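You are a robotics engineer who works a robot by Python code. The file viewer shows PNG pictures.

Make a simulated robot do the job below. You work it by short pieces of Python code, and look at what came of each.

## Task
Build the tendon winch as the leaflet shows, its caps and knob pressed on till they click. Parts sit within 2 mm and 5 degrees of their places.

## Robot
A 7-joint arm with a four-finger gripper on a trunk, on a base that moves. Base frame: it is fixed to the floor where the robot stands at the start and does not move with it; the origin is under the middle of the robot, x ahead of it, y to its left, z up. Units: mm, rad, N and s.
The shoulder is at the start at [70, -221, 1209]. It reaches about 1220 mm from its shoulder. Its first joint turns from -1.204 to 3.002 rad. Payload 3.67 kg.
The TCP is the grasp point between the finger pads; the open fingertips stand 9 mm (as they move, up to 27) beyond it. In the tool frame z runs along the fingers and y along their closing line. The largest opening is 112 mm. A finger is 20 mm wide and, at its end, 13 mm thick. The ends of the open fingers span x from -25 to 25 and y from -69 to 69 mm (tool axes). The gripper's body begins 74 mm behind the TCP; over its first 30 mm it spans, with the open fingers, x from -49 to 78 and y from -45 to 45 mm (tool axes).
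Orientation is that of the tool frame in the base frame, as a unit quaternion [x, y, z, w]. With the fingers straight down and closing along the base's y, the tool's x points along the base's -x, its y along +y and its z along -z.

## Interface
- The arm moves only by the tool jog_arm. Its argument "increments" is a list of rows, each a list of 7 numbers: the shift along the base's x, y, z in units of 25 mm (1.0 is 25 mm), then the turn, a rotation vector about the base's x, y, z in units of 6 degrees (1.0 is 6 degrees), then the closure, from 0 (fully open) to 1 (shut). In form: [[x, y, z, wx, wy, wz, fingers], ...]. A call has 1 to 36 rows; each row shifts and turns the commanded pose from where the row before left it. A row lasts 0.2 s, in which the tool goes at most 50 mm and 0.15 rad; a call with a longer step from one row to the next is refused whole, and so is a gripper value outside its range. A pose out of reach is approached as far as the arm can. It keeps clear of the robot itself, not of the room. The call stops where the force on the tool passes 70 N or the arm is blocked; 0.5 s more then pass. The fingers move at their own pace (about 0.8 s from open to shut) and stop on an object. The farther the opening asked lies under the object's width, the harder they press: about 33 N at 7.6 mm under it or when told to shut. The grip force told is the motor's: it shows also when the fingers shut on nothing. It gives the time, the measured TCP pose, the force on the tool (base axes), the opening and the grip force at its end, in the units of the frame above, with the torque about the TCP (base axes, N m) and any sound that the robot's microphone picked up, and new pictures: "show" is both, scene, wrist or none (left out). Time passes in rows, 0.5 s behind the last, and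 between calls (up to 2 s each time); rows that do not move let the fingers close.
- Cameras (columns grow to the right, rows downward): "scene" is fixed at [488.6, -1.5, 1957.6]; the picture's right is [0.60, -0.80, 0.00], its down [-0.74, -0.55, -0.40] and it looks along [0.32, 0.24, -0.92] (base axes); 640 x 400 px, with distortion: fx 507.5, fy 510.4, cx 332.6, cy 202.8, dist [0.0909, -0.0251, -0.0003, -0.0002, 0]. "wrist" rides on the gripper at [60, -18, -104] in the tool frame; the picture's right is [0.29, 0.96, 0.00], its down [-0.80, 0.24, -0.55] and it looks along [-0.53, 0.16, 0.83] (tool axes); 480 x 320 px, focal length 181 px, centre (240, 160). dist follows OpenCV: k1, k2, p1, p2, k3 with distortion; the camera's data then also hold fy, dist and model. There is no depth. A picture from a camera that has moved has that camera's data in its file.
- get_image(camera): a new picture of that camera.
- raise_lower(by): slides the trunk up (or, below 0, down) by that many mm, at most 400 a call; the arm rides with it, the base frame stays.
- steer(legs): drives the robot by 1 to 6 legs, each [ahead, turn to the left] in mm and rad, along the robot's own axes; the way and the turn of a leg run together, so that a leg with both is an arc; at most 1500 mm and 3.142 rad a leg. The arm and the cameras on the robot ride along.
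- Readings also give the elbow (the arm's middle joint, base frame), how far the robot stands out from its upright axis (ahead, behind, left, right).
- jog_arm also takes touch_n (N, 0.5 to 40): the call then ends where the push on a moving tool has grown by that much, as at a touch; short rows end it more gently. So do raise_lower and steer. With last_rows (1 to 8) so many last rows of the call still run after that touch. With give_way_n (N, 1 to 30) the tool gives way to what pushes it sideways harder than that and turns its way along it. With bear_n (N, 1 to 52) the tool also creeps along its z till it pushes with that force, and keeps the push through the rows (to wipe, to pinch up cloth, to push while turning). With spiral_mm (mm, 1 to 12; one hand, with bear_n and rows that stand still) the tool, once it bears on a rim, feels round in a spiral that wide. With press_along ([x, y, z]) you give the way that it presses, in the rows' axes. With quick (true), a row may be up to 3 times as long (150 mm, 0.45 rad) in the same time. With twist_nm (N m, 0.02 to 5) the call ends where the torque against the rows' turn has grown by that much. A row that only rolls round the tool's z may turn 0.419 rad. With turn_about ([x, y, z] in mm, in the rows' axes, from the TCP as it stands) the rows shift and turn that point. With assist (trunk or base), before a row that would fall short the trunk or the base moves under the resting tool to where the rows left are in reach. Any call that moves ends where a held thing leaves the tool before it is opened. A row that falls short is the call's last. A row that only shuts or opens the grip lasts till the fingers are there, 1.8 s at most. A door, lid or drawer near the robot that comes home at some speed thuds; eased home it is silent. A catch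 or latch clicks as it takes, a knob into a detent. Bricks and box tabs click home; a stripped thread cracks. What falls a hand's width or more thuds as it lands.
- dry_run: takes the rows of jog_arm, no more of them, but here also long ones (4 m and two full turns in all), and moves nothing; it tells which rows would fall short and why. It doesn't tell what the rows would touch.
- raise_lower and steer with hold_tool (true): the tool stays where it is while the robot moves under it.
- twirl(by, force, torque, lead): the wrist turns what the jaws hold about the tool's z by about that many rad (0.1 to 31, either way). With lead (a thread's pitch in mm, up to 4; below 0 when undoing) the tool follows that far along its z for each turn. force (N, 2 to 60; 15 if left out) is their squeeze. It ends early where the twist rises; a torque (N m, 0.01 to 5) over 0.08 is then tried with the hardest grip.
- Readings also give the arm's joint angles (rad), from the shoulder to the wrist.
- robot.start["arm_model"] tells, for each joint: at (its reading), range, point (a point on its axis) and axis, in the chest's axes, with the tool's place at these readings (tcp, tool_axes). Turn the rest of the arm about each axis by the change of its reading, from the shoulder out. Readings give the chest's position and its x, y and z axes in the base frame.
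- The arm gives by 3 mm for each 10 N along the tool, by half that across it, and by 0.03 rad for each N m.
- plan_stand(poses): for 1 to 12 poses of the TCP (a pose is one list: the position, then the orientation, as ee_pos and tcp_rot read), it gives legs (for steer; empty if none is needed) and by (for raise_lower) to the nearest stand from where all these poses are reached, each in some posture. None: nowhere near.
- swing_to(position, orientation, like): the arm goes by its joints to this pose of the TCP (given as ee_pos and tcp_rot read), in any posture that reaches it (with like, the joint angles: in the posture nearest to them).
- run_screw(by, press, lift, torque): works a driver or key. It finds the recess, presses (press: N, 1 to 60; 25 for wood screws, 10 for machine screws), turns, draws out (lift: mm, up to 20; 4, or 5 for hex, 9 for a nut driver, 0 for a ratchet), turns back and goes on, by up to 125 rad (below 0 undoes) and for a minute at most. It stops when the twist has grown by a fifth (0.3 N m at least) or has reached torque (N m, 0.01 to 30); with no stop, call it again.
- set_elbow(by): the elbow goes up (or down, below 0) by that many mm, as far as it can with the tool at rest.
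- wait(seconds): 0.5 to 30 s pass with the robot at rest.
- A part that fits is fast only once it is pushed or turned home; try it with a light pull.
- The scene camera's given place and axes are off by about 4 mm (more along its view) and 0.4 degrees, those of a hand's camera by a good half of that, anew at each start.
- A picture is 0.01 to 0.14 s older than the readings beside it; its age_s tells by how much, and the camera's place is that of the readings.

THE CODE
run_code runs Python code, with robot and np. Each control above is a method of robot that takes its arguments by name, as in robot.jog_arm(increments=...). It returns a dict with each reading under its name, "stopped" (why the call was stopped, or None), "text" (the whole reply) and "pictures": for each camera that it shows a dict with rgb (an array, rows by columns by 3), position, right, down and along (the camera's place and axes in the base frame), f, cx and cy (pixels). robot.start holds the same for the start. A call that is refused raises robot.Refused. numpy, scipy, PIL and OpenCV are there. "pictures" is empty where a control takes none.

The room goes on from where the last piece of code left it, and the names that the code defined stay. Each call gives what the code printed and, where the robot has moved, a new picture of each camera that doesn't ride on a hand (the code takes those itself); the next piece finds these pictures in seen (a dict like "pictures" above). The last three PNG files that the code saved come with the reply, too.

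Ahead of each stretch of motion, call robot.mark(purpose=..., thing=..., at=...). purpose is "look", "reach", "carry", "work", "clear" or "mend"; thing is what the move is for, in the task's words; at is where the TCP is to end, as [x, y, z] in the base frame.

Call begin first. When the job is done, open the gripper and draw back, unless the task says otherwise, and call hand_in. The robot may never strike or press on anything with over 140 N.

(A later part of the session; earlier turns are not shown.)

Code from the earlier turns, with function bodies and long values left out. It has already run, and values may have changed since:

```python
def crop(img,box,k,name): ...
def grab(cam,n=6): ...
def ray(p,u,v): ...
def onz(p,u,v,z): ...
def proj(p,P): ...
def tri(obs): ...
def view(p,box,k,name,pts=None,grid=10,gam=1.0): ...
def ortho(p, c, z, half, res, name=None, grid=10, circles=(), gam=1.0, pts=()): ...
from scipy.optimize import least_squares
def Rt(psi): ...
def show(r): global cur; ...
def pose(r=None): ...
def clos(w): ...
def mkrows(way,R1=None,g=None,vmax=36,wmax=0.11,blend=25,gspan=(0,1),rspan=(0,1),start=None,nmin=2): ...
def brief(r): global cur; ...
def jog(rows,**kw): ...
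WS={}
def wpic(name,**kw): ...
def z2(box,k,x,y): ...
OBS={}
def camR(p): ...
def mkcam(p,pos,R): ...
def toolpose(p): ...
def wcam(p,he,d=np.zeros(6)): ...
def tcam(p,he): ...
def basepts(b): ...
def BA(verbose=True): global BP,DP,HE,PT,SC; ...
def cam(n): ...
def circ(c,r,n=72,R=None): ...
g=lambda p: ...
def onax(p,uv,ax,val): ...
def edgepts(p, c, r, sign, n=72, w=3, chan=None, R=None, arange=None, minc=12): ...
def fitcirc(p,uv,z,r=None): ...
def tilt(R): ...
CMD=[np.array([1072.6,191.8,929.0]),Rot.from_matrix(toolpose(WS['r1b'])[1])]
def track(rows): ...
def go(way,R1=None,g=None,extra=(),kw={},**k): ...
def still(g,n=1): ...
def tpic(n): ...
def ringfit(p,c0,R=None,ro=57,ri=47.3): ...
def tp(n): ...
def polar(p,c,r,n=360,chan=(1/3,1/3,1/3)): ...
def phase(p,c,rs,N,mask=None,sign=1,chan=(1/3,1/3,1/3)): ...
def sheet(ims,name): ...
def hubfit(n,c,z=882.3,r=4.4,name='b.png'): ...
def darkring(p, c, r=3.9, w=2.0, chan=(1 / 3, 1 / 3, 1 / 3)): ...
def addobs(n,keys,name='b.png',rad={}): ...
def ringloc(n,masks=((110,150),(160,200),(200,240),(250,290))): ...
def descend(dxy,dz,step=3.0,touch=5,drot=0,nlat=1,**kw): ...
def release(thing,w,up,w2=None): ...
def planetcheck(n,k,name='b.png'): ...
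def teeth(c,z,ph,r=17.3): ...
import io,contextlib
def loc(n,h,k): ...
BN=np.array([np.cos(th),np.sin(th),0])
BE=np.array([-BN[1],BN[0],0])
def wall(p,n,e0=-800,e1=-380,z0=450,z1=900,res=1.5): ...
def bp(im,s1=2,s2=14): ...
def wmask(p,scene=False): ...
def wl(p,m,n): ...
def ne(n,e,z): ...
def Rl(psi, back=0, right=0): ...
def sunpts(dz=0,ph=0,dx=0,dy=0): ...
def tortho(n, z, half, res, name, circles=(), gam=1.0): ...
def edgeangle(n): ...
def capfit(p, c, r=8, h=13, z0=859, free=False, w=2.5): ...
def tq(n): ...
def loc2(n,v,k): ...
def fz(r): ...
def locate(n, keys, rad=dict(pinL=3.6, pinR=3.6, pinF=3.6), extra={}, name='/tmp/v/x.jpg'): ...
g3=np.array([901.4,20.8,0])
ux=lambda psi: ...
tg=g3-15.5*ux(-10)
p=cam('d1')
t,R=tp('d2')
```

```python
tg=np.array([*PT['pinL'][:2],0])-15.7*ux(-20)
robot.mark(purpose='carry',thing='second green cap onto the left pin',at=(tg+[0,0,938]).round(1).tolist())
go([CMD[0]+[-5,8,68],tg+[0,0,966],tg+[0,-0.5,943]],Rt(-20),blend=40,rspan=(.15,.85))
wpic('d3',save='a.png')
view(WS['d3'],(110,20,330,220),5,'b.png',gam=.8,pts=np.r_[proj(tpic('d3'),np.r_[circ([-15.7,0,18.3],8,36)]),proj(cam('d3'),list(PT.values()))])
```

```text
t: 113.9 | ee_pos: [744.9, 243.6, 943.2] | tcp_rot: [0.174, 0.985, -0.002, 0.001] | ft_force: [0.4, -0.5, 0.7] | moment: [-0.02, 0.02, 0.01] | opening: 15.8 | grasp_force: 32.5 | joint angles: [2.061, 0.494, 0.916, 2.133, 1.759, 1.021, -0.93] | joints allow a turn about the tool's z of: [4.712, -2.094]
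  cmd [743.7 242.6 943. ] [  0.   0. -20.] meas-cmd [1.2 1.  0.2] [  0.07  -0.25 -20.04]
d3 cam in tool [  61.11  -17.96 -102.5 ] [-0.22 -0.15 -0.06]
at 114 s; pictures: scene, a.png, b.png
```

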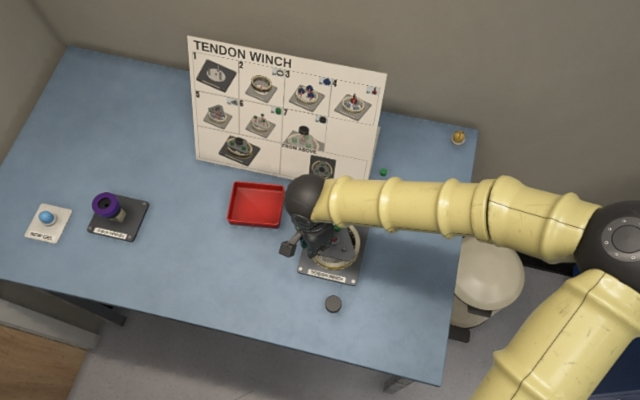

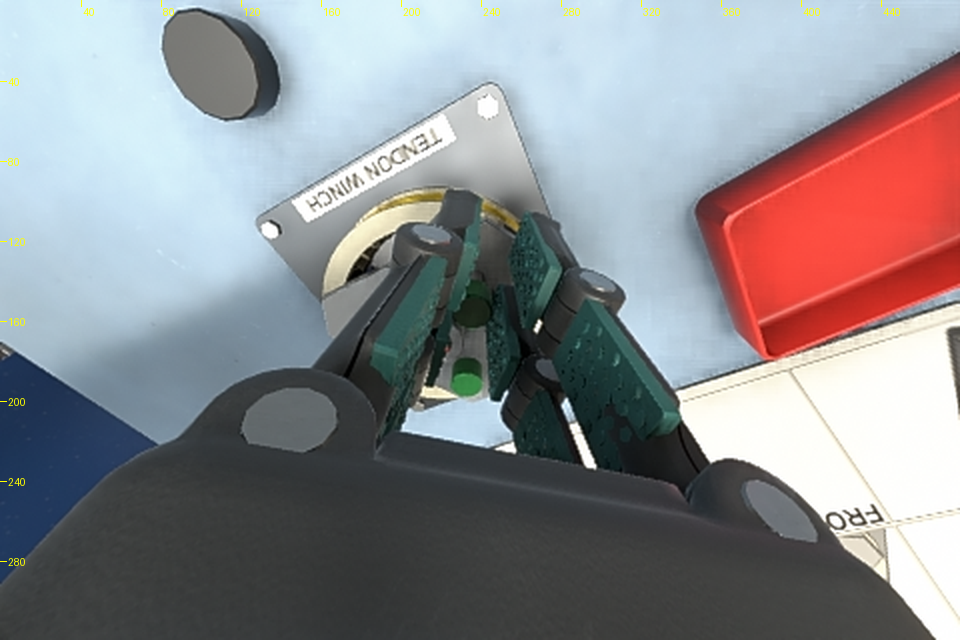

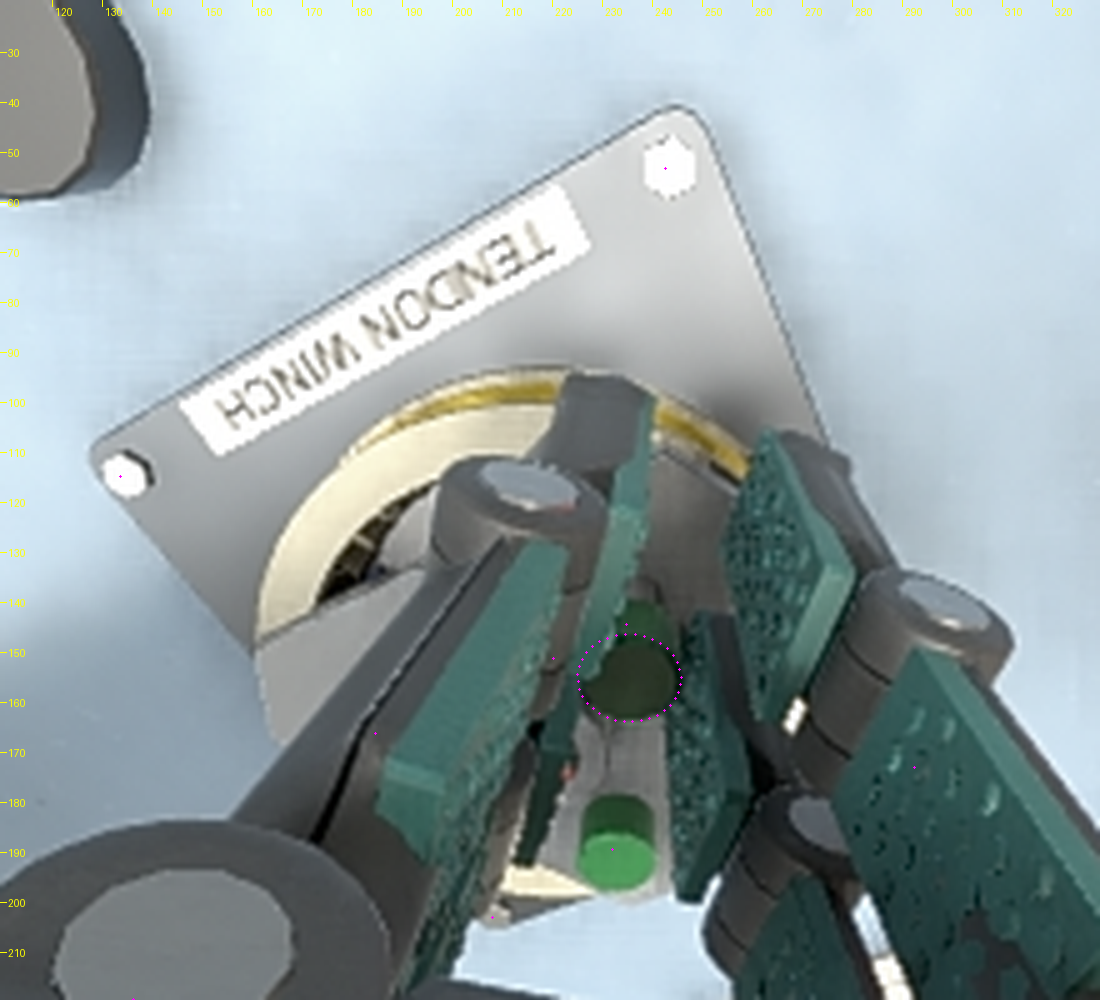

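```python
PT['capF']=np.array([*PT['pinF'][:2],912.4])
t,R=locate('d3',['bNR','bNL'],name='a.png'); bt=t+R@[-15.7,-.1,30.7]; print(bt,PT['pinL']-bt)
print('capF',capfit(cam('d3'),PT['pinF'][:2],r=7.75,h=12.3,z0=899.7),PT['pinF'])
view(WS['d3'],(205,125,265,205),12,'b.png',gam=.6,pts=np.r_[proj(tpic('d3'),np.r_[circ([-15.7,0,18.3],8,36)]),proj(cam('d3'),np.r_[circ(PT['capF'],7.4,24),circ([*PT['pinF'][:2],899.7],8,24),circ([*PT['pinL'][:2],898.8],4.6,24)])])
```

```text
d3 tool [744.13 243.2  943.16] [  0.23  -0.09 -20.04] dp [-0.1  -0.72  0.23 -0.02  0.   -0.  ] res [-0.1  0.  -0.   0. ]
[758.97208841 237.67669286 912.52504637] [-0.56091558  0.02634569 -4.25591115]
capF (array([810.36, 231.19]), 0.17) [809.86477934 231.21325035 908.26913522]
at 114 s; pictures: a.png, b.png
```

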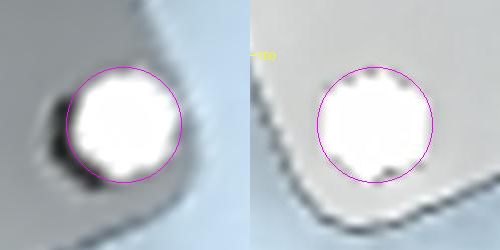

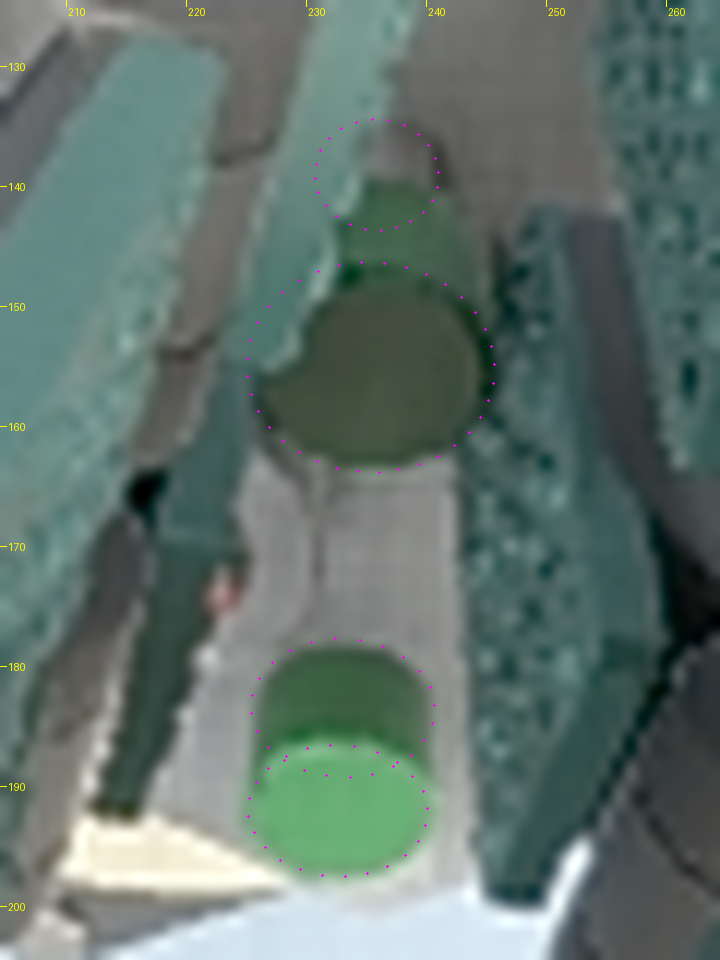

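```python
r=jog([[-0.35/25,0,-1.6/25,0,0,0,1.0]]+[[0,0,-1.8/25,0,0,0,1.0]]*2)
robot.mark(purpose='work',thing='press the second green cap on till it clicks',at=[743.6,243.2,930])
r=jog(still(1.0,7),bear_n=22)
wpic('d4',save=None); t,R=locate('d4',['bNR','bNL']); bt=t+R@[-15.7,-.1,30.7]; print(bt,PT['pinL']-bt)
view(WS['d4'],(205,125,265,205),12,'b.png',gam=.6,pts=np.r_[proj(tpic('d3'),np.r_[circ([-15.7,0,18.3],8,36)])])
```

```text
t: 114.7 | ee_pos: [743.9, 242.4, 939.8] | tcp_rot: [0.174, 0.985, -0.002, 0.001] | ft_force: [0.1, 0.4, 0.2] | moment: [0.0, 0.0, 0.0] | opening: 15.8 | grasp_force: 32.9 | joint angles: [2.056, 0.492, 0.911, 2.133, 1.751, 1.016, -0.925] | joints allow a turn about the tool's z of: [4.712, -2.094]
t: 116.3 | ee_pos: [744.0, 244.3, 929.9] | tcp_rot: [0.175, 0.984, 0.0, 0.006] | ft_force: [-2.1, -3.0, 24.4] | mean force: [-0.77, -1.57, 14.84] | moment: [-0.18, -0.34, -0.01] | opening: 15.8 | grasp_force: 32.7 | joint angles: [2.047, 0.483, 0.902, 2.131, 1.728, 1.005, -0.908] | joints allow a turn about the tool's z of: [4.712, -2.094] | heard: snap
d4 cam in tool [  60.18  -19.36 -104.66] [-0.06 -0.12 -0.05]
d4 tool [742.94 243.3  930.4 ] [  0.74  -0.08 -20.16] dp [-0.51 -0.37 -0.26 -0.    0.01  0.02] res [ 0.1  0.  -0.1 -0.1]
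[758.04476024 237.7562073  899.90300078] [ 0.36641259 -0.05316876  8.36613444]
at 116 s; pictures: scene, b.png
```

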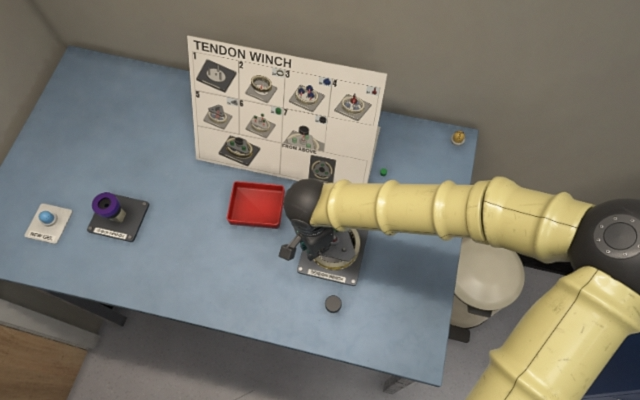

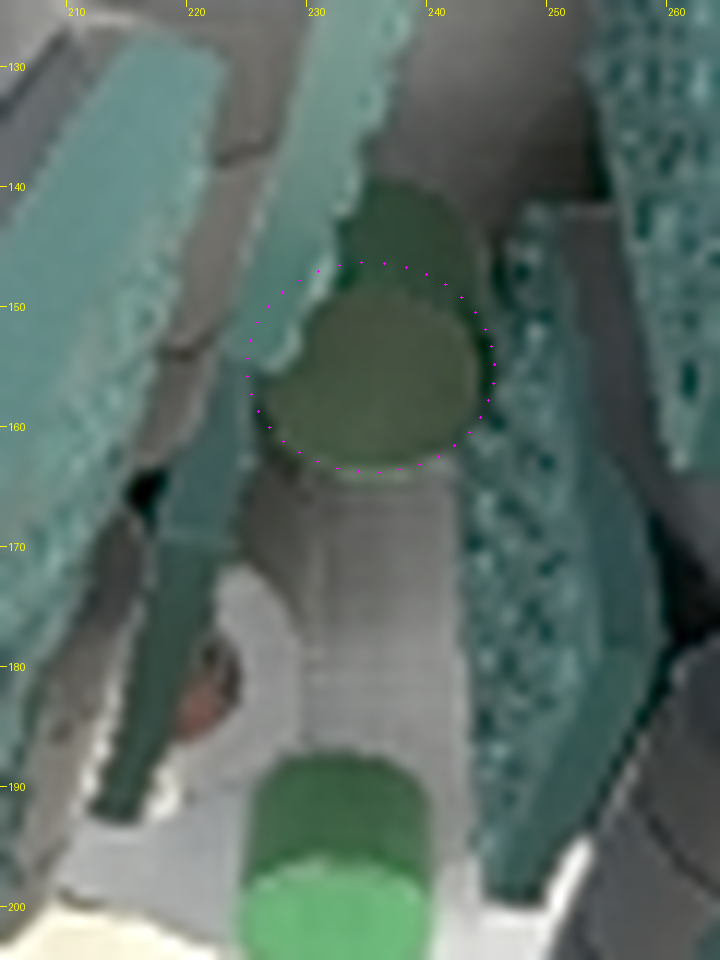

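```python
def lightpull(f0,first=3.0):
    d1=f0/first
    r=jog([[0,0,d1/3/25,0,0,0,1.0]]*3+still(1.0,3)); f1=fz(r); k=(f0-f1)/d1
    dz=float(np.clip((f1+2.0)/max(k*.9,2.1),0,4)); print('k',k,'dz',dz)
    if dz>0.2 and 'pop' not in r['text']: r=jog([[0,0,dz/2/25,0,0,0,1.0]]*2+still(1.0,3))
    return r
robot.mark(purpose='work',thing='light pull on the second green cap',at=[743.6,243.2,930.5])
r=lightpull(23.5)
```

```text
t: 117.6 | ee_pos: [744.3, 244.2, 930.1] | tcp_rot: [0.174, 0.985, 0.0, 0.0] | ft_force: [-0.7, -0.5, 4.4] | mean force: [-0.16, -0.81, 2.47] | moment: [-0.03, -0.05, -0.02] | opening: 15.8 | grasp_force: 32.5 | joint angles: [2.046, 0.489, 0.904, 2.131, 1.738, 1.005, -0.92] | joints allow a turn about the tool's z of: [4.712, -2.094]
k 2.6846808510638303 dz 1.850002641728747
t: 118.7 | ee_pos: [744.4, 244.1, 930.1] | tcp_rot: [0.174, 0.985, 0.0, -0.003] | ft_force: [-2.4, 0.9, -2.6] | mean force: [-1.12, 0.33, -2.67] | moment: [0.06, 0.06, 0.05] | opening: 15.8 | grasp_force: 32.6 | joint angles: [2.046, 0.49, 0.906, 2.131, 1.742, 1.004, -0.923] | joints allow a turn about the tool's z of: [4.712, -2.094]
at 119 s; pictures: scene
```

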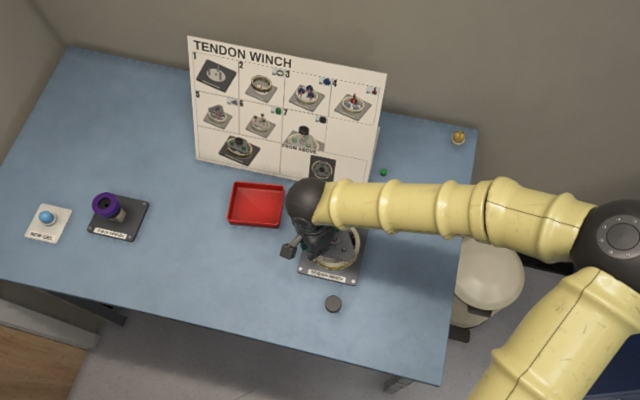

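```python
for n_,uv in(('d2',(479,253)),('d1',(479,283)),('q1',(479,307))):
    o,d=ray(cam(n_),*uv); X=o+d*(-141.2-o@BE)/(d@BE); print('leaflet edge',(X@BN).round(),X[2].round(),'model',round(950+.565*(X[2]-859)))
CMD[0]=np.array([743.6,243.3,931.3]); CMD[1]=Rt(-20)
release('second green cap',26,28,34)
wpic('d5',save='c.png')
g2=np.array([1002.9,234.1,0]); tg=g2+15.5*ux(-53)
robot.mark(purpose='reach',thing='third green cap',at=(tg+[0,0,890]).round(1).tolist())
go([ne(890,-195,964),tg-3*BE-8*BN+[0,0,940],tg-1*BE+[0,0,916]],Rt(-53),blend=60,rspan=(0,.7))
wpic('e1',save='a.png'); p=cam('e1'); print(capfit(p,g2[:2],r=7.75,h=12.3)); t,R=tp('e1'); print(t,tilt(R),t+R@[15.5,0,50])
S3=grab('scene',4); view(S3,(340,70,450,200),8,'b.png',gam=.7)
```

```text
leaflet edge 985.0 899.0 model 972
leaflet edge 1019.0 933.0 model 992
leaflet edge 1003.0 969.0 model 1012
t: 120.1 | ee_pos: [744.6, 241.4, 961.3] | tcp_rot: [0.175, 0.985, -0.001, 0.0] | ft_force: [-0.4, 0.8, 0.9] | moment: [0.01, 0.01, 0.0] | opening: 33.6 | grasp_force: 0.1 | joint angles: [2.084, 0.504, 0.929, 2.138, 1.789, 1.037, -0.942] | joints allow a turn about the tool's z of: [4.712, -2.094]
d5 cam in tool [  61.72  -18.28 -103.09] [-0.08 -0.14  0.  ]
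t: 123.2 | ee_pos: [1013.5, 219.0, 917.1] | tcp_rot: [0.446, 0.895, 0.0, -0.002] | ft_force: [0.1, -0.3, 0.0] | moment: [0.0, -0.01, 0.02] | opening: 33.6 | grasp_force: 0.1 | joint angles: [1.939, 0.546, 0.864, 1.58, 1.927, 1.087, -0.967] | joints allow a turn about the tool's z of: [4.538, -2.094]
  cmd [1012.6  220.8  916. ] [  0.   0. -53.] meas-cmd [ 0.9 -1.8  1.1] [ -0.21   0.1  -52.98]
e1 cam in tool [  60.36  -16.94 -103.35] [ 0.07 -0.17  0.02]
(array([1004.  ,  234.64]), 0.23)
[1013.52616194  219.42260261  917.22144947] [ -0.2   -0.03 -53.05] [1004.03296231  231.78586363  867.2486675 ]
at 123 s; pictures: scene, c.png, a.png, b.png
```

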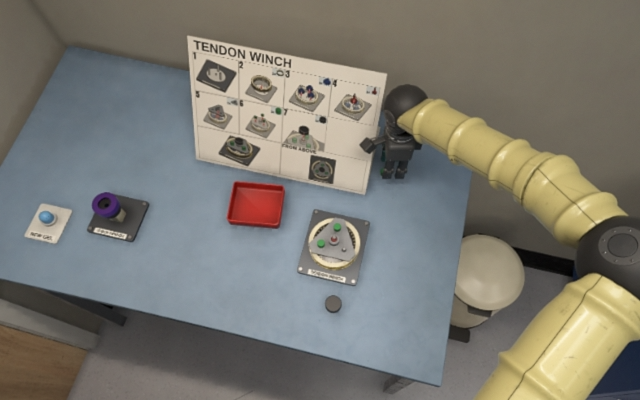

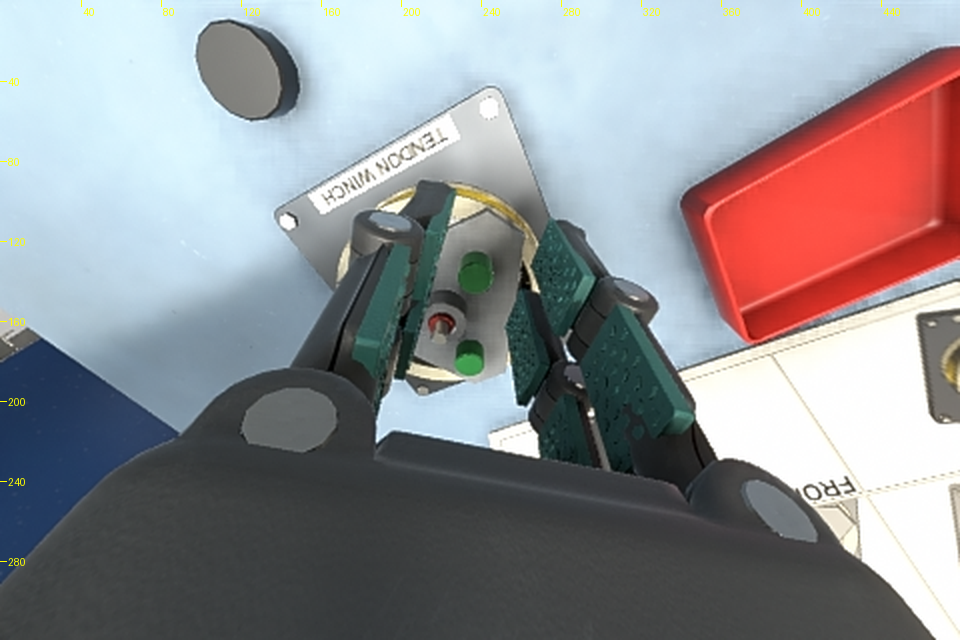

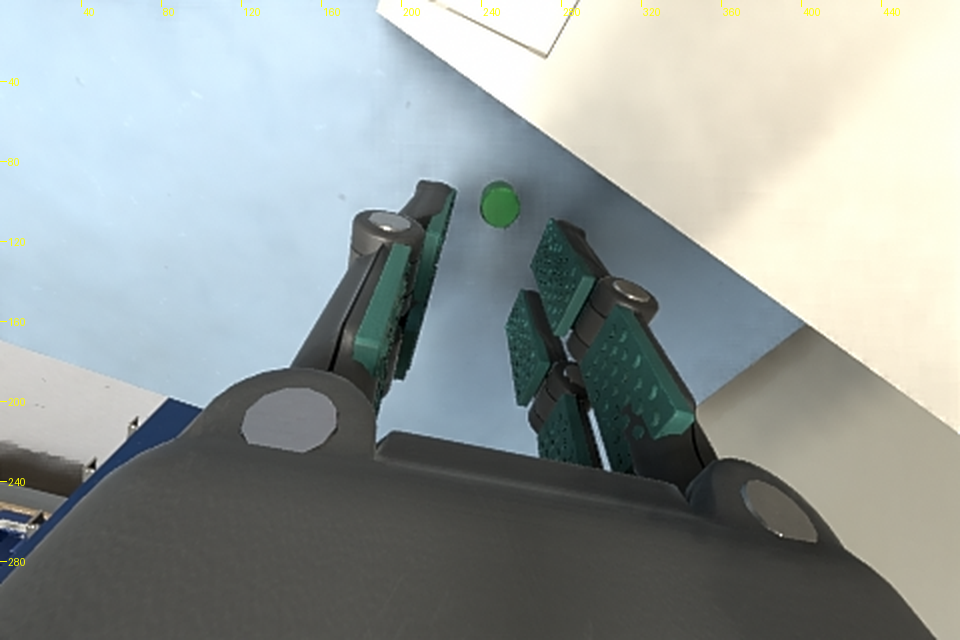

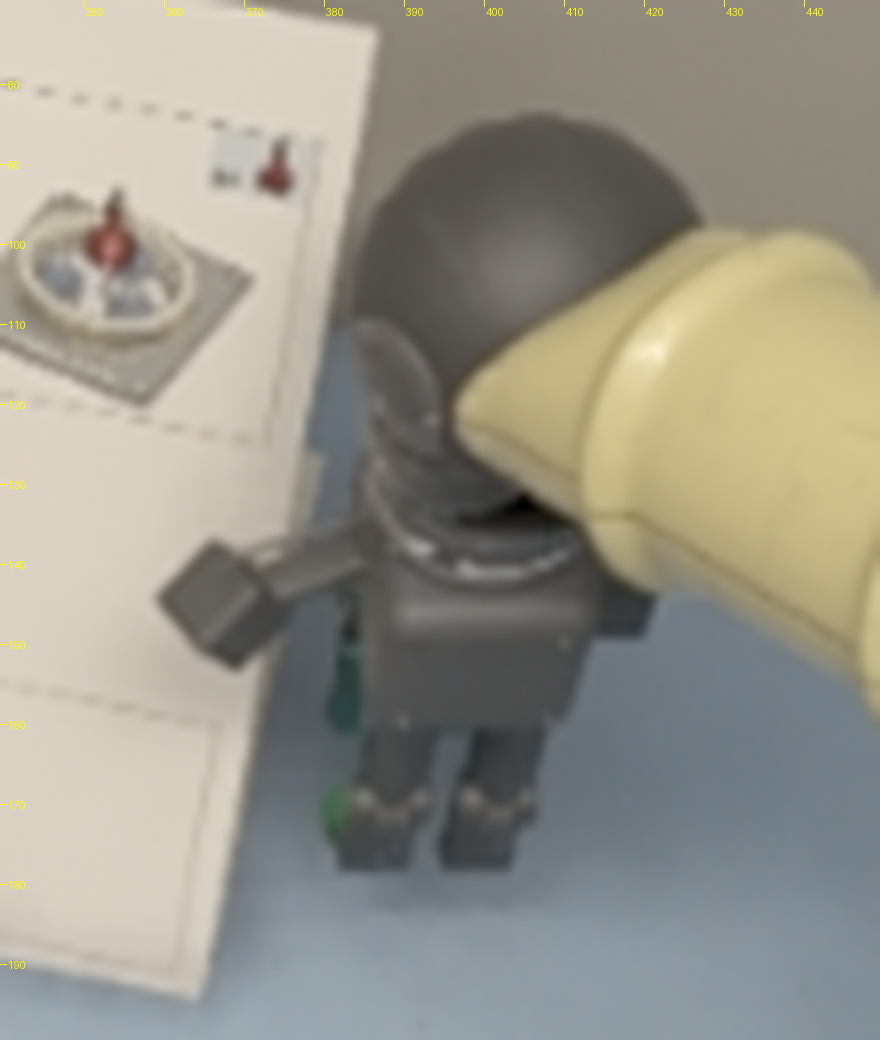

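```python
edge=np.array([ne(950+.565*(z-859),-141.2,z) for z in np.arange(859,1000,4)])
view(WS['q1'],(350,140,480,320),4,'/tmp/v/1.jpg',pts=proj(cam('q1'),edge),grid=0)
view(WS['d1'],(350,140,480,320),4,'/tmp/v/2.jpg',pts=proj(cam('d1'),edge),grid=0)
sheet(['/tmp/v/1.jpg','/tmp/v/2.jpg'],'a.png')
cp=cam('e1')['position']+[0,2.8,-27]; print(cp@BN,cp@BE,cp[2],(950+.565*(cp[2]-859)-cp@BN)*np.cos(np.arctan(.565)))
print(proj(SC,cam('e1')['position']))
```

```text
988.7991117461809 -139.8388933890557 990.3812092280267 30.84802051629276
[[371.56941042 146.97277438]]
at 123 s; pictures: a.png
```

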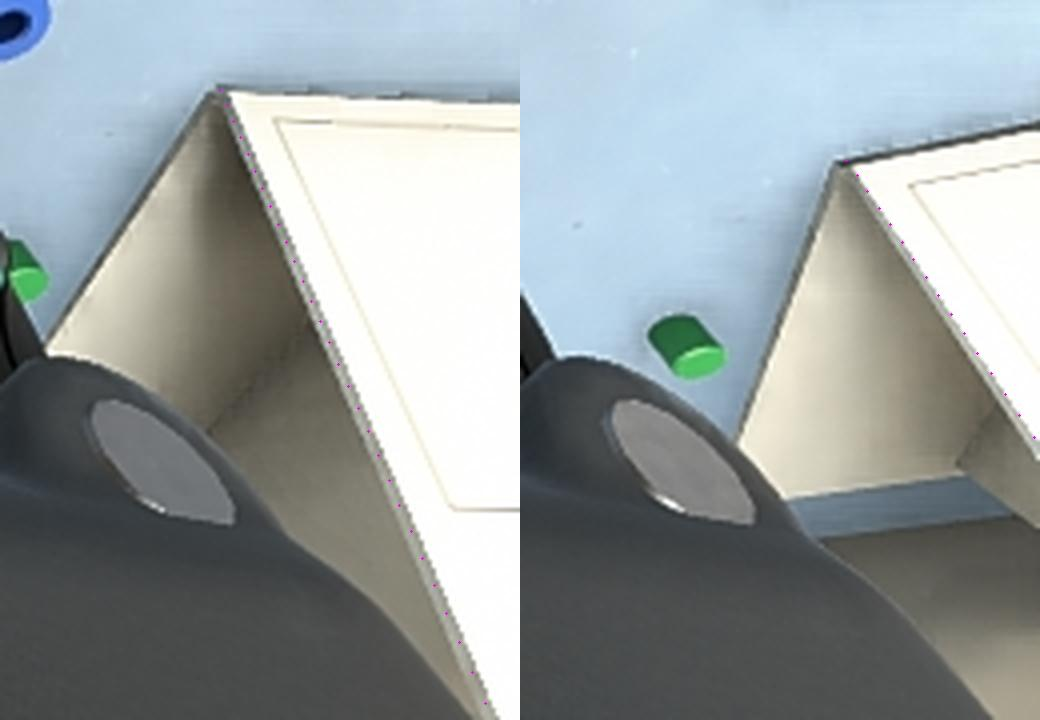

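```python
go([CMD[0]+[-0.1,2.5,-27.0]],g=clos(25),gspan=(0,.6),extra=still(1.0,2))
wpic('e2',save='a.png'); t,R=tp('e2'); print(t,R.T@(np.array([1004,234.6,859.2])-t))
view(WS['e2'],(220,90,280,150),16,'b.png',gam=.6,pts=proj(tpic('e2'),np.r_[circ([15.75,0,18.3],8,36),circ([15.75,0,31],8,36)]))
```

```text
t: 124.7 | ee_pos: [1013.6, 222.4, 889.3] | tcp_rot: [0.446, 0.895, 0.0, -0.003] | ft_force: [-0.1, 0.1, 0.9] | mean force: [-0.16, 0.17, 0.36] | moment: [0.01, 0.04, -0.02] | opening: 16.1 | grasp_force: 33.0 | joint angles: [1.904, 0.532, 0.857, 1.566, 1.911, 1.058, -0.962] | joints allow a turn about the tool's z of: [4.538, -2.094]
  cmd [1012.5  223.3  889. ] [  0.   0. -53.] meas-cmd [ 1.1 -0.9  0.3] [ -0.31   0.15 -52.98]
e2 cam in tool [  60.63  -18.48 -104.33] [ 0.09 -0.16 -0.2 ]
[1012.98990099  222.56411252  889.90371966] [14.90849769  0.23720165 30.75840926]
at 125 s; pictures: scene, a.png, b.png
```

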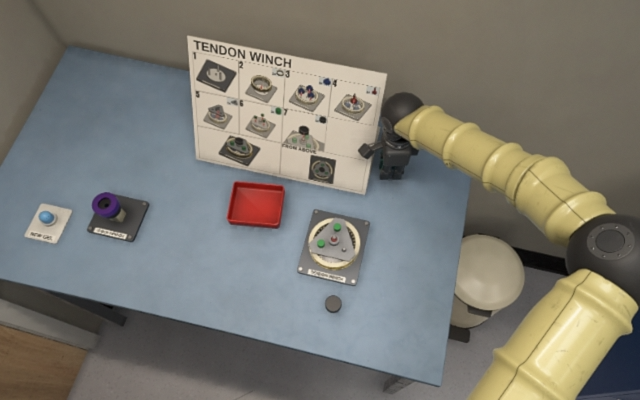

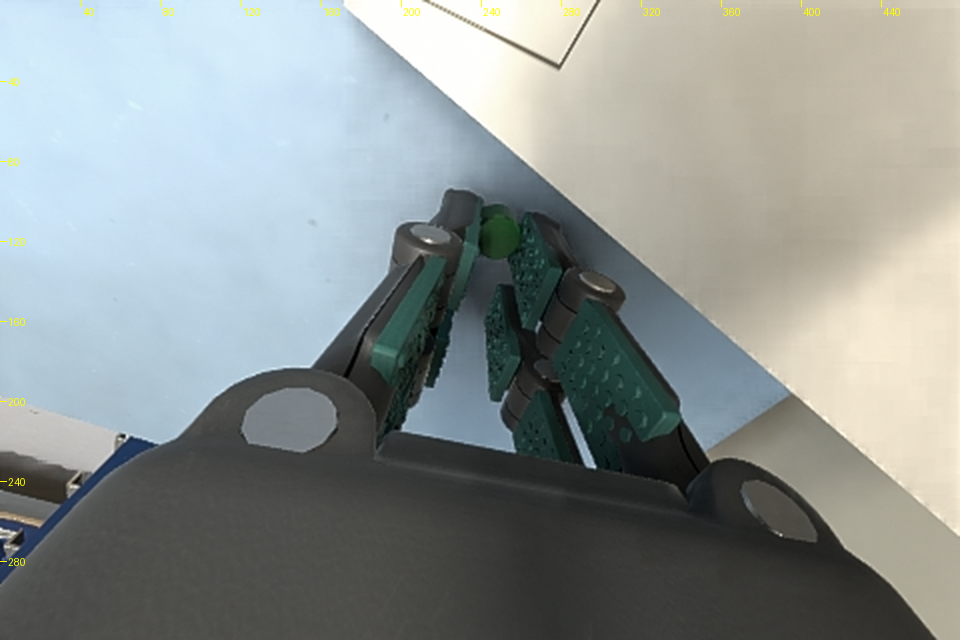

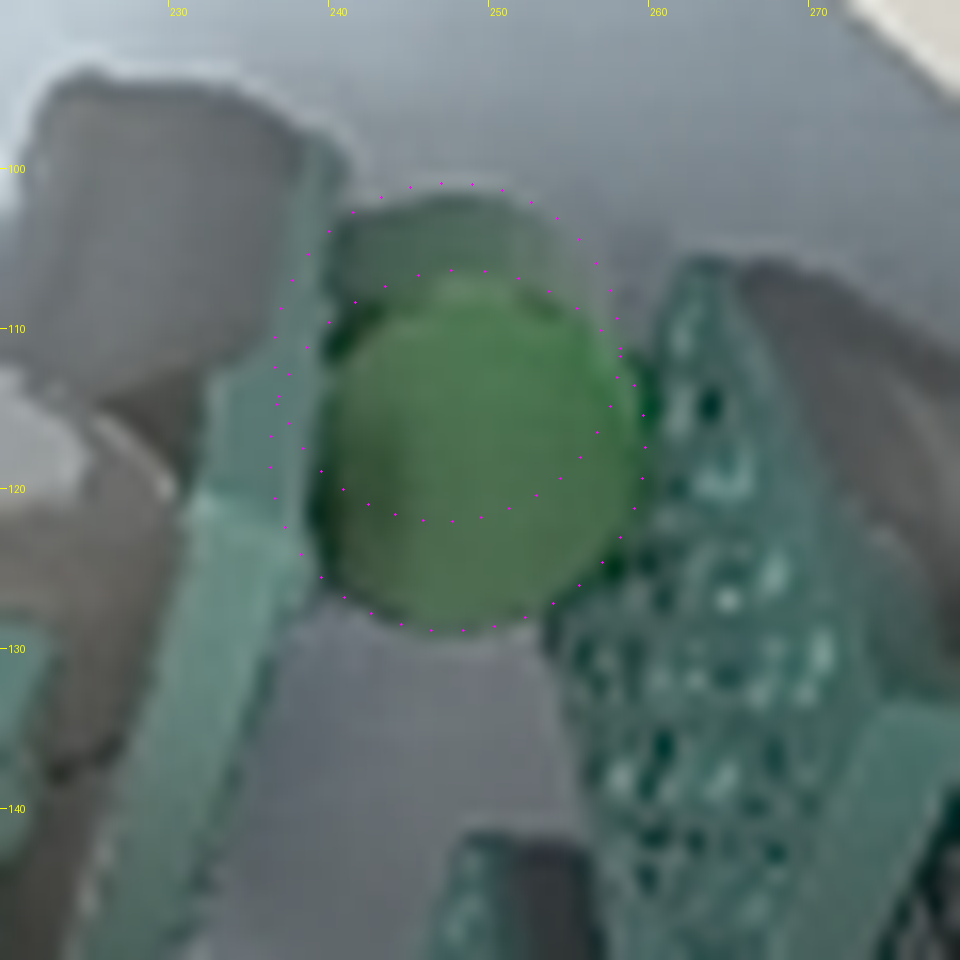

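```python
tg=np.array([*PT['pinR'][:2],0])+15.3*ux(-72)
robot.mark(purpose='carry',thing='third green cap onto the right pin',at=(tg+[0,0,938]).round(1).tolist())
go([CMD[0]-25*BN-6*BE+[0,0,60],tg+[4,0,956],tg+[-0.4,0.4,943]],Rt(-72),blend=40,rspan=(.35,.9))
wpic('e3',save='a.png')
view(WS['e3'],(130,0,370,170),5,'b.png',gam=.8,pts=np.r_[proj(tpic('e3'),np.r_[circ([15.3,0,18.3],8,36)]),proj(cam('e3'),list(PT.values()))])
```

```text
t: 127.6 | ee_pos: [783.2, 174.5, 943.5] | tcp_rot: [0.588, 0.809, -0.001, -0.003] | ft_force: [0.1, -0.5, 0.2] | moment: [-0.04, 0.02, 0.0] | opening: 16.1 | grasp_force: 32.8 | joint angles: [2.155, 0.6, 0.775, 2.164, 1.78, 0.965, -0.162] | joints allow a turn about the tool's z of: [4.014, -2.793]
  cmd [782.8 175.7 943. ] [  0.   0. -72.] meas-cmd [ 0.4 -1.2  0.5] [ -0.35   0.11 -72.02]
e3 cam in tool [  60.36  -17.86 -102.79] [-0.18 -0.07 -0.1 ]
at 128 s; pictures: scene, a.png, b.png
```

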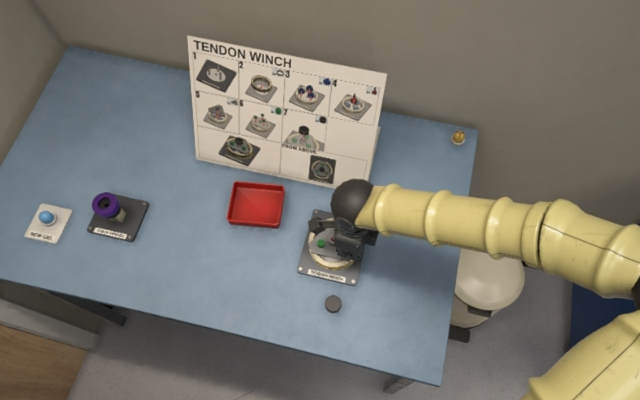

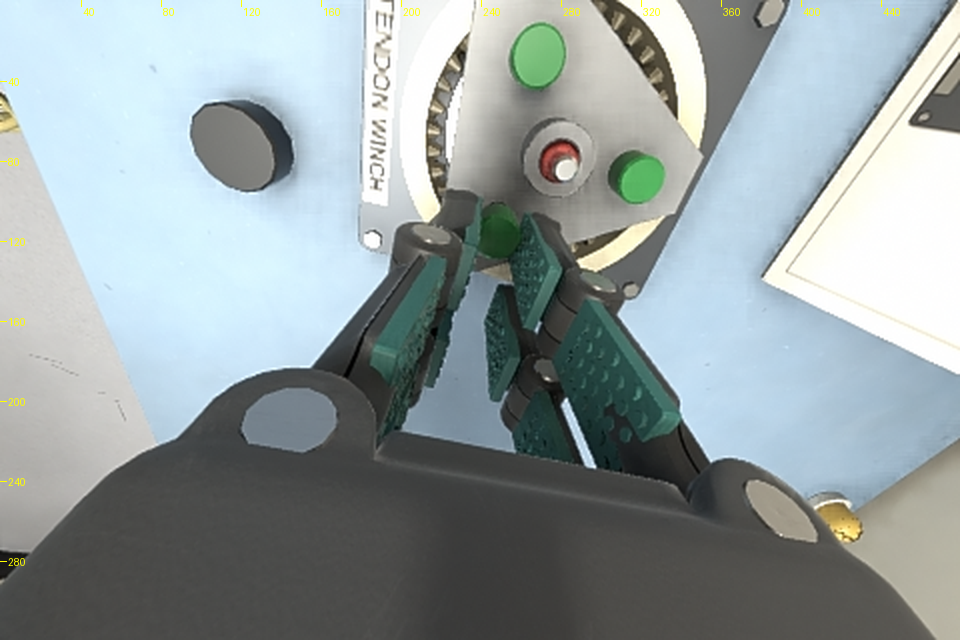

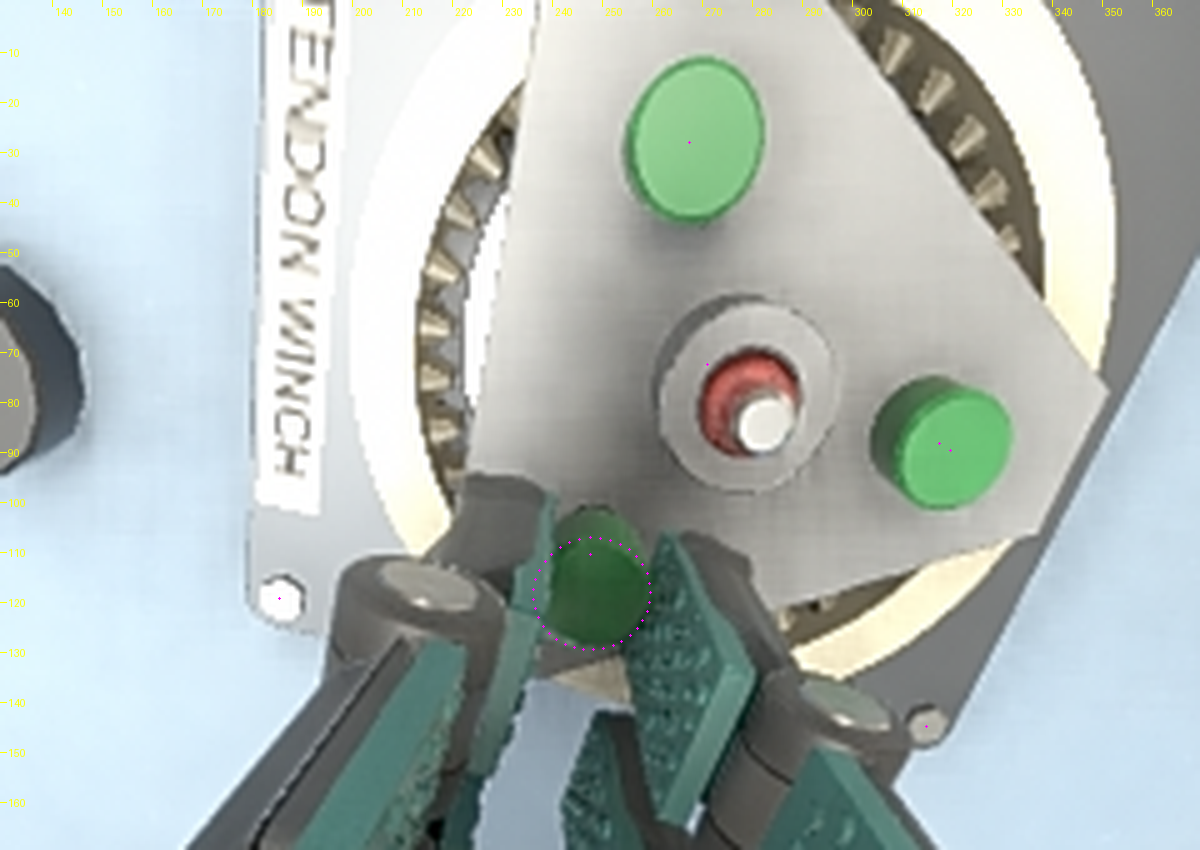

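```python
t,R=locate('e3',['bNR','bFR','bFL'],name='a.png'); bt=t+R@[15.3,0,30.6]; print(bt,PT['pinR']-bt)
for k in('pinF','pinL'): print(k,capfit(cam('e3'),PT[k][:2],r=7.75,h=12.3,z0=899.7),PT[k])
print('sun stub',darkring(cam('e3'),[*BP[:2],924.3],3.6))
```

```text
e3 tool [782.53 175.1  943.54] [ -0.17   0.16 -71.96] dp [-0.64  0.17  0.21  0.01 -0.    0.02] res [ 0.2 -0.  -0.2  0.3 -0.  -0.2]
[777.69828941 189.73740815 912.99931234] [ 0.81831567  0.1614023  -4.73017712]
pinF (array([810.04, 231.44]), 0.2) [809.86477934 231.21325035 908.26913522]
pinL (array([758.36, 238.14]), 0.25) [758.41117283 237.70303855 908.26913522]
sun stub ((np.float64(282.01), np.float64(84.7)), (np.float64(0.1), np.float64(-0.3), 10.8))
at 128 s; pictures: a.png
```

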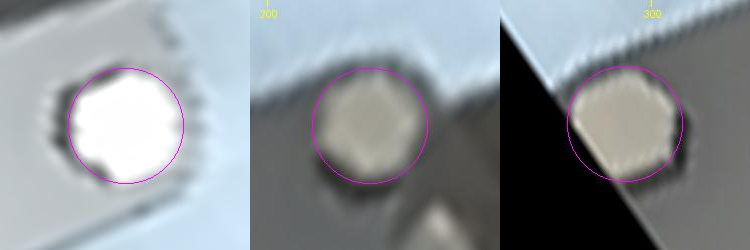

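```python
r=jog([[0.65/25,0.2/25,-1.6/25,0,0,0,1.0]]+[[0,0,-2.0/25,0,0,0,1.0]]*2)
robot.mark(purpose='work',thing='press the third green cap on till it clicks',at=[783.3,175.3,930])
r=jog(still(1.0,7),bear_n=22); f0=r['ft_force'][2]; snap='snap' in r['text']
wpic('e4',save='a.png'); t,R=locate('e4',['bNR','bFR']); bt=t+R@[15.3,0,30.6]; print(bt,PT['pinR']-bt)
if snap and bt[2]<900.7:
    robot.mark(purpose='work',thing='light pull on the third green cap',at=[783.3,175.3,930.5])
    r=lightpull(f0)
```

```text
t: 128.6 | ee_pos: [783.5, 174.9, 938.9] | tcp_rot: [0.588, 0.809, -0.001, -0.003] | ft_force: [0.2, 0.9, -0.5] | moment: [-0.03, 0.01, -0.04] | opening: 16.1 | grasp_force: 33.2 | joint angles: [2.149, 0.597, 0.77, 2.161, 1.772, 0.958, -0.159] | joints allow a turn about the tool's z of: [4.014, -2.793]
t: 130.1 | ee_pos: [783.6, 175.3, 929.8] | tcp_rot: [0.586, 0.81, 0.001, -0.005] | ft_force: [-2.1, -4.8, 21.6] | mean force: [-1.65, -3.5, 14.68] | moment: [0.16, 0.16, 0.06] | opening: 16.1 | grasp_force: 33.1 | joint angles: [2.135, 0.599, 0.764, 2.157, 1.758, 0.944, -0.161] | joints allow a turn about the tool's z of: [4.014, -2.793] | heard: snap
e4 cam in tool [  59.69  -18.27 -104.17] [-0.14 -0.07  0.  ]
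e4 tool [783.45 174.98 930.34] [ -0.25   0.47 -71.86] dp [ 0.06 -0.34  0.03  0.   -0.01 -0.03] res [ 0.  -0.1 -0.1  0.2]
[778.55753721 189.76518135 899.87922314] [-0.04093213  0.1336291   8.38991207]
t: 131.4 | ee_pos: [783.6, 175.4, 929.9] | tcp_rot: [0.587, 0.81, -0.001, -0.003] | ft_force: [-1.4, -4.6, 6.0] | mean force: [-1.11, -4.49, 5.73] | moment: [0.0, 0.08, 0.04] | opening: 16.1 | grasp_force: 32.9 | joint angles: [2.136, 0.593, 0.764, 2.157, 1.761, 0.949, -0.157] | joints allow a turn about the tool's z of: [4.014, -2.793]
k 2.2041666666666666 dz 3.680952380952381
t: 132.5 | ee_pos: [783.6, 175.6, 929.9] | tcp_rot: [0.587, 0.81, -0.003, -0.002] | ft_force: [-1.6, -2.8, -3.5] | mean force: [-1.97, -2.39, -4.16] | moment: [-0.11, -0.01, 0.08] | opening: 16.1 | grasp_force: 32.8 | joint angles: [2.138, 0.592, 0.764, 2.159, 1.761, 0.951, -0.155] | joints allow a turn about the tool's z of: [4.014, -2.793]
at 133 s; pictures: scene, a.png
```

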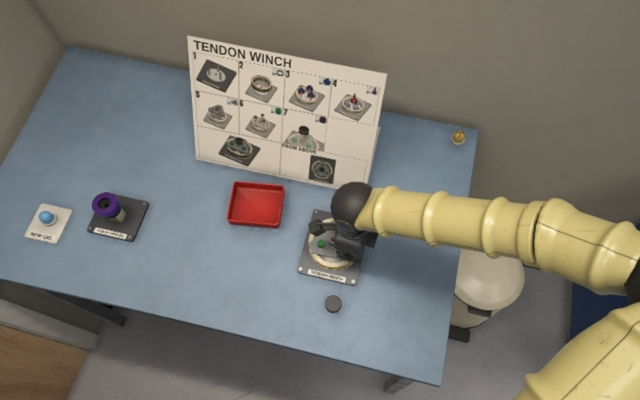

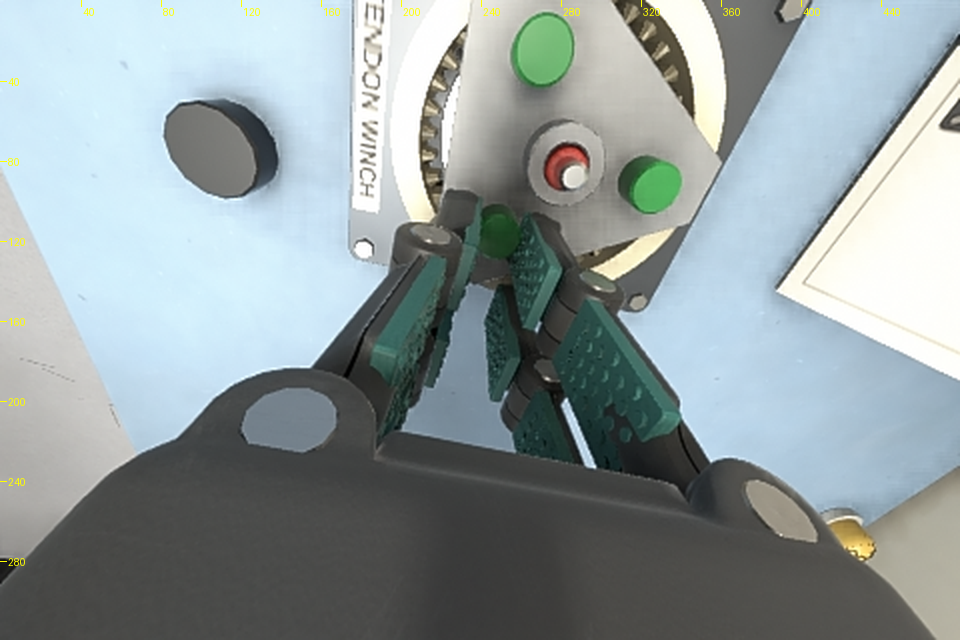

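```python
CMD[0]=np.array([783.7,175.4,931.8]); CMD[1]=Rt(-71.9)
release('third green cap',26,24,44)
wpic('e5',save='a.png')
kc=tri([(SC,333,303),(cam('d3'),104.5,33.5),(cam('e3'),116,73.5),(cam('v2'),364,201.5)]); print(kc)
k0=kc[0]; fs=[]
for n_ in('d3','e3','v2'):
    uv=proj(cam(n_),k0)[0].astype(int)
    view(WS[n_],(uv[0]-36,max(uv[1]-36,0),uv[0]+40,uv[1]+36),5,f'/tmp/v/{n_}.jpg',grid=0,gam=.7,pts=proj(cam(n_),np.r_[circ(k0,18,48),circ([*k0[:2],859.2],18,48)])); fs.append(f'/tmp/v/{n_}.jpg')
sheet(fs,'b.png')
view(WS['v4'],(410,205,480,290),10,'c.png',grid=0)
```

```text
t: 134.3 | ee_pos: [783.4, 175.7, 956.6] | tcp_rot: [0.586, 0.81, -0.002, -0.003] | ft_force: [-0.4, -0.1, 0.2] | moment: [-0.02, 0.01, -0.01] | opening: 44.4 | grasp_force: 0.1 | joint angles: [2.173, 0.606, 0.785, 2.162, 1.808, 0.981, -0.182] | joints allow a turn about the tool's z of: [4.014, -2.793]
e5 cam in tool [  60.06  -17.96 -103.53] [-0.08 -0.06  0.01]
(array([674.88743142, 142.48069879, 874.0804311 ]), [0.63, 0.58, 1.21, 0.61])
at 134 s; pictures: scene, a.png, b.png, c.png
```

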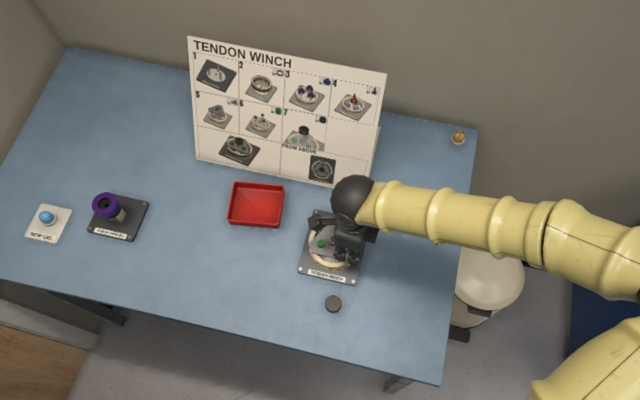

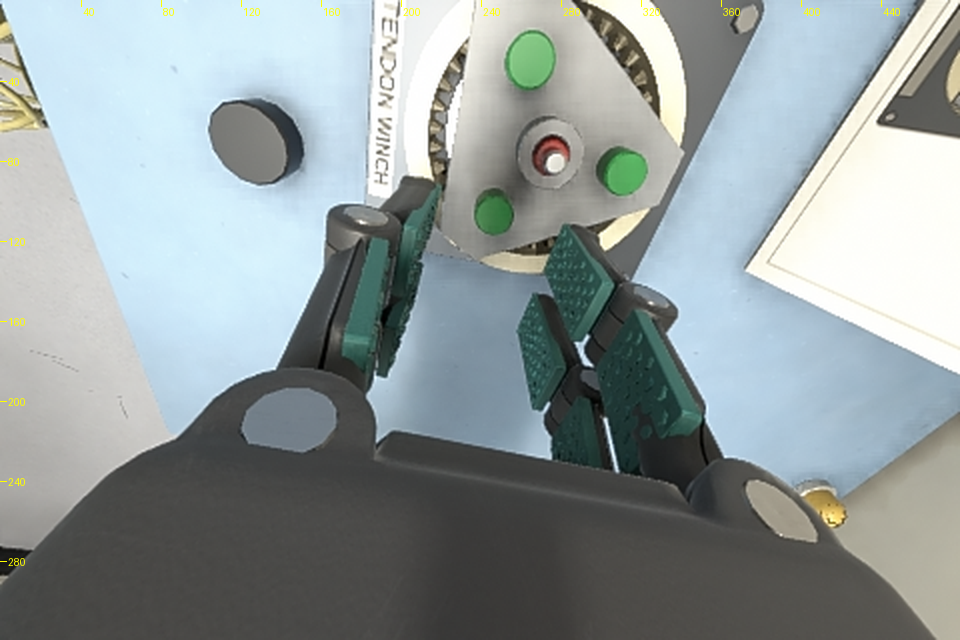

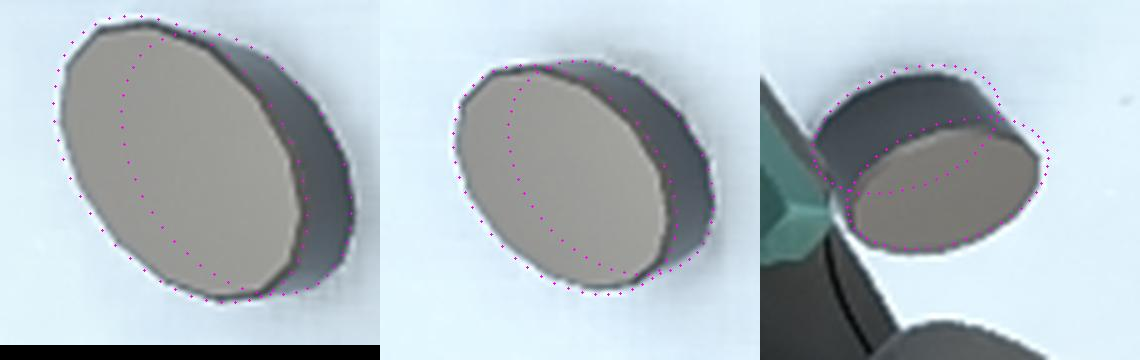

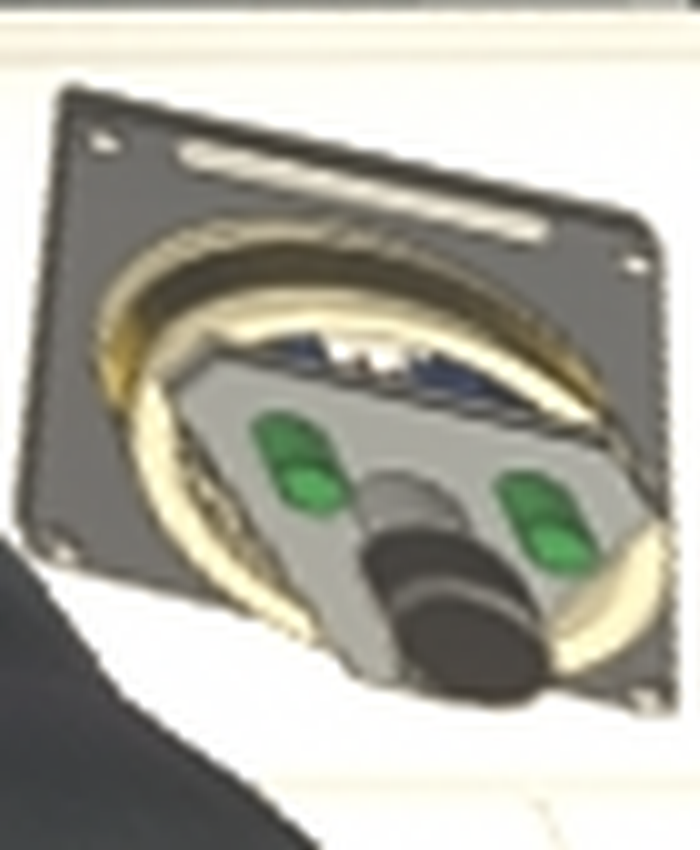

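```python
way=[(690,147,950),(675.0,142.7,912)]
dr=robot.dry_run(increments=mkrows(way+[(675.0,142.7,888)],start=tuple(CMD)))['text'];print(dr); assert 'every row' in dr
robot.mark(purpose='reach',thing='knob',at=[675,142.7,889])
go(way,g=clos(56),blend=50,gspan=(0,.7))
wpic('k1',save='a.png'); p=cam('k1'); t,R=tp('k1'); print(t,tilt(R),t+R@[0,0,40])
ortho(p,(675,142.7),873.5,30,.08,'b.png',circles=[(675,142.7,17.3)],grid=5,gam=.7)
```

```text
every row is in reach
t: 136.0 | ee_pos: [674.6, 141.3, 912.7] | tcp_rot: [0.586, 0.81, 0.0, -0.003] | ft_force: [-0.4, 0.1, 0.5] | moment: [-0.04, -0.01, 0.0] | opening: 55.8 | grasp_force: 0.0 | joint angles: [2.161, 0.559, 0.728, 2.395, 1.587, 0.88, 0.147] | joints allow a turn about the tool's z of: [2.793, -3.142]
  cmd [675.  142.7 912. ] [  0.    0.  -71.9] meas-cmd [-0.4 -1.4  0.7] [ -0.28   0.2  -71.77]
k1 cam in tool [  60.47  -16.83 -103.35] [-0.1  -0.16  0.12]
[674.90320555 141.78435823 912.84286365] [ -0.15   0.14 -71.94] [674.79965721 141.8811506  872.84311479]
at 136 s; pictures: scene, a.png, b.png
```

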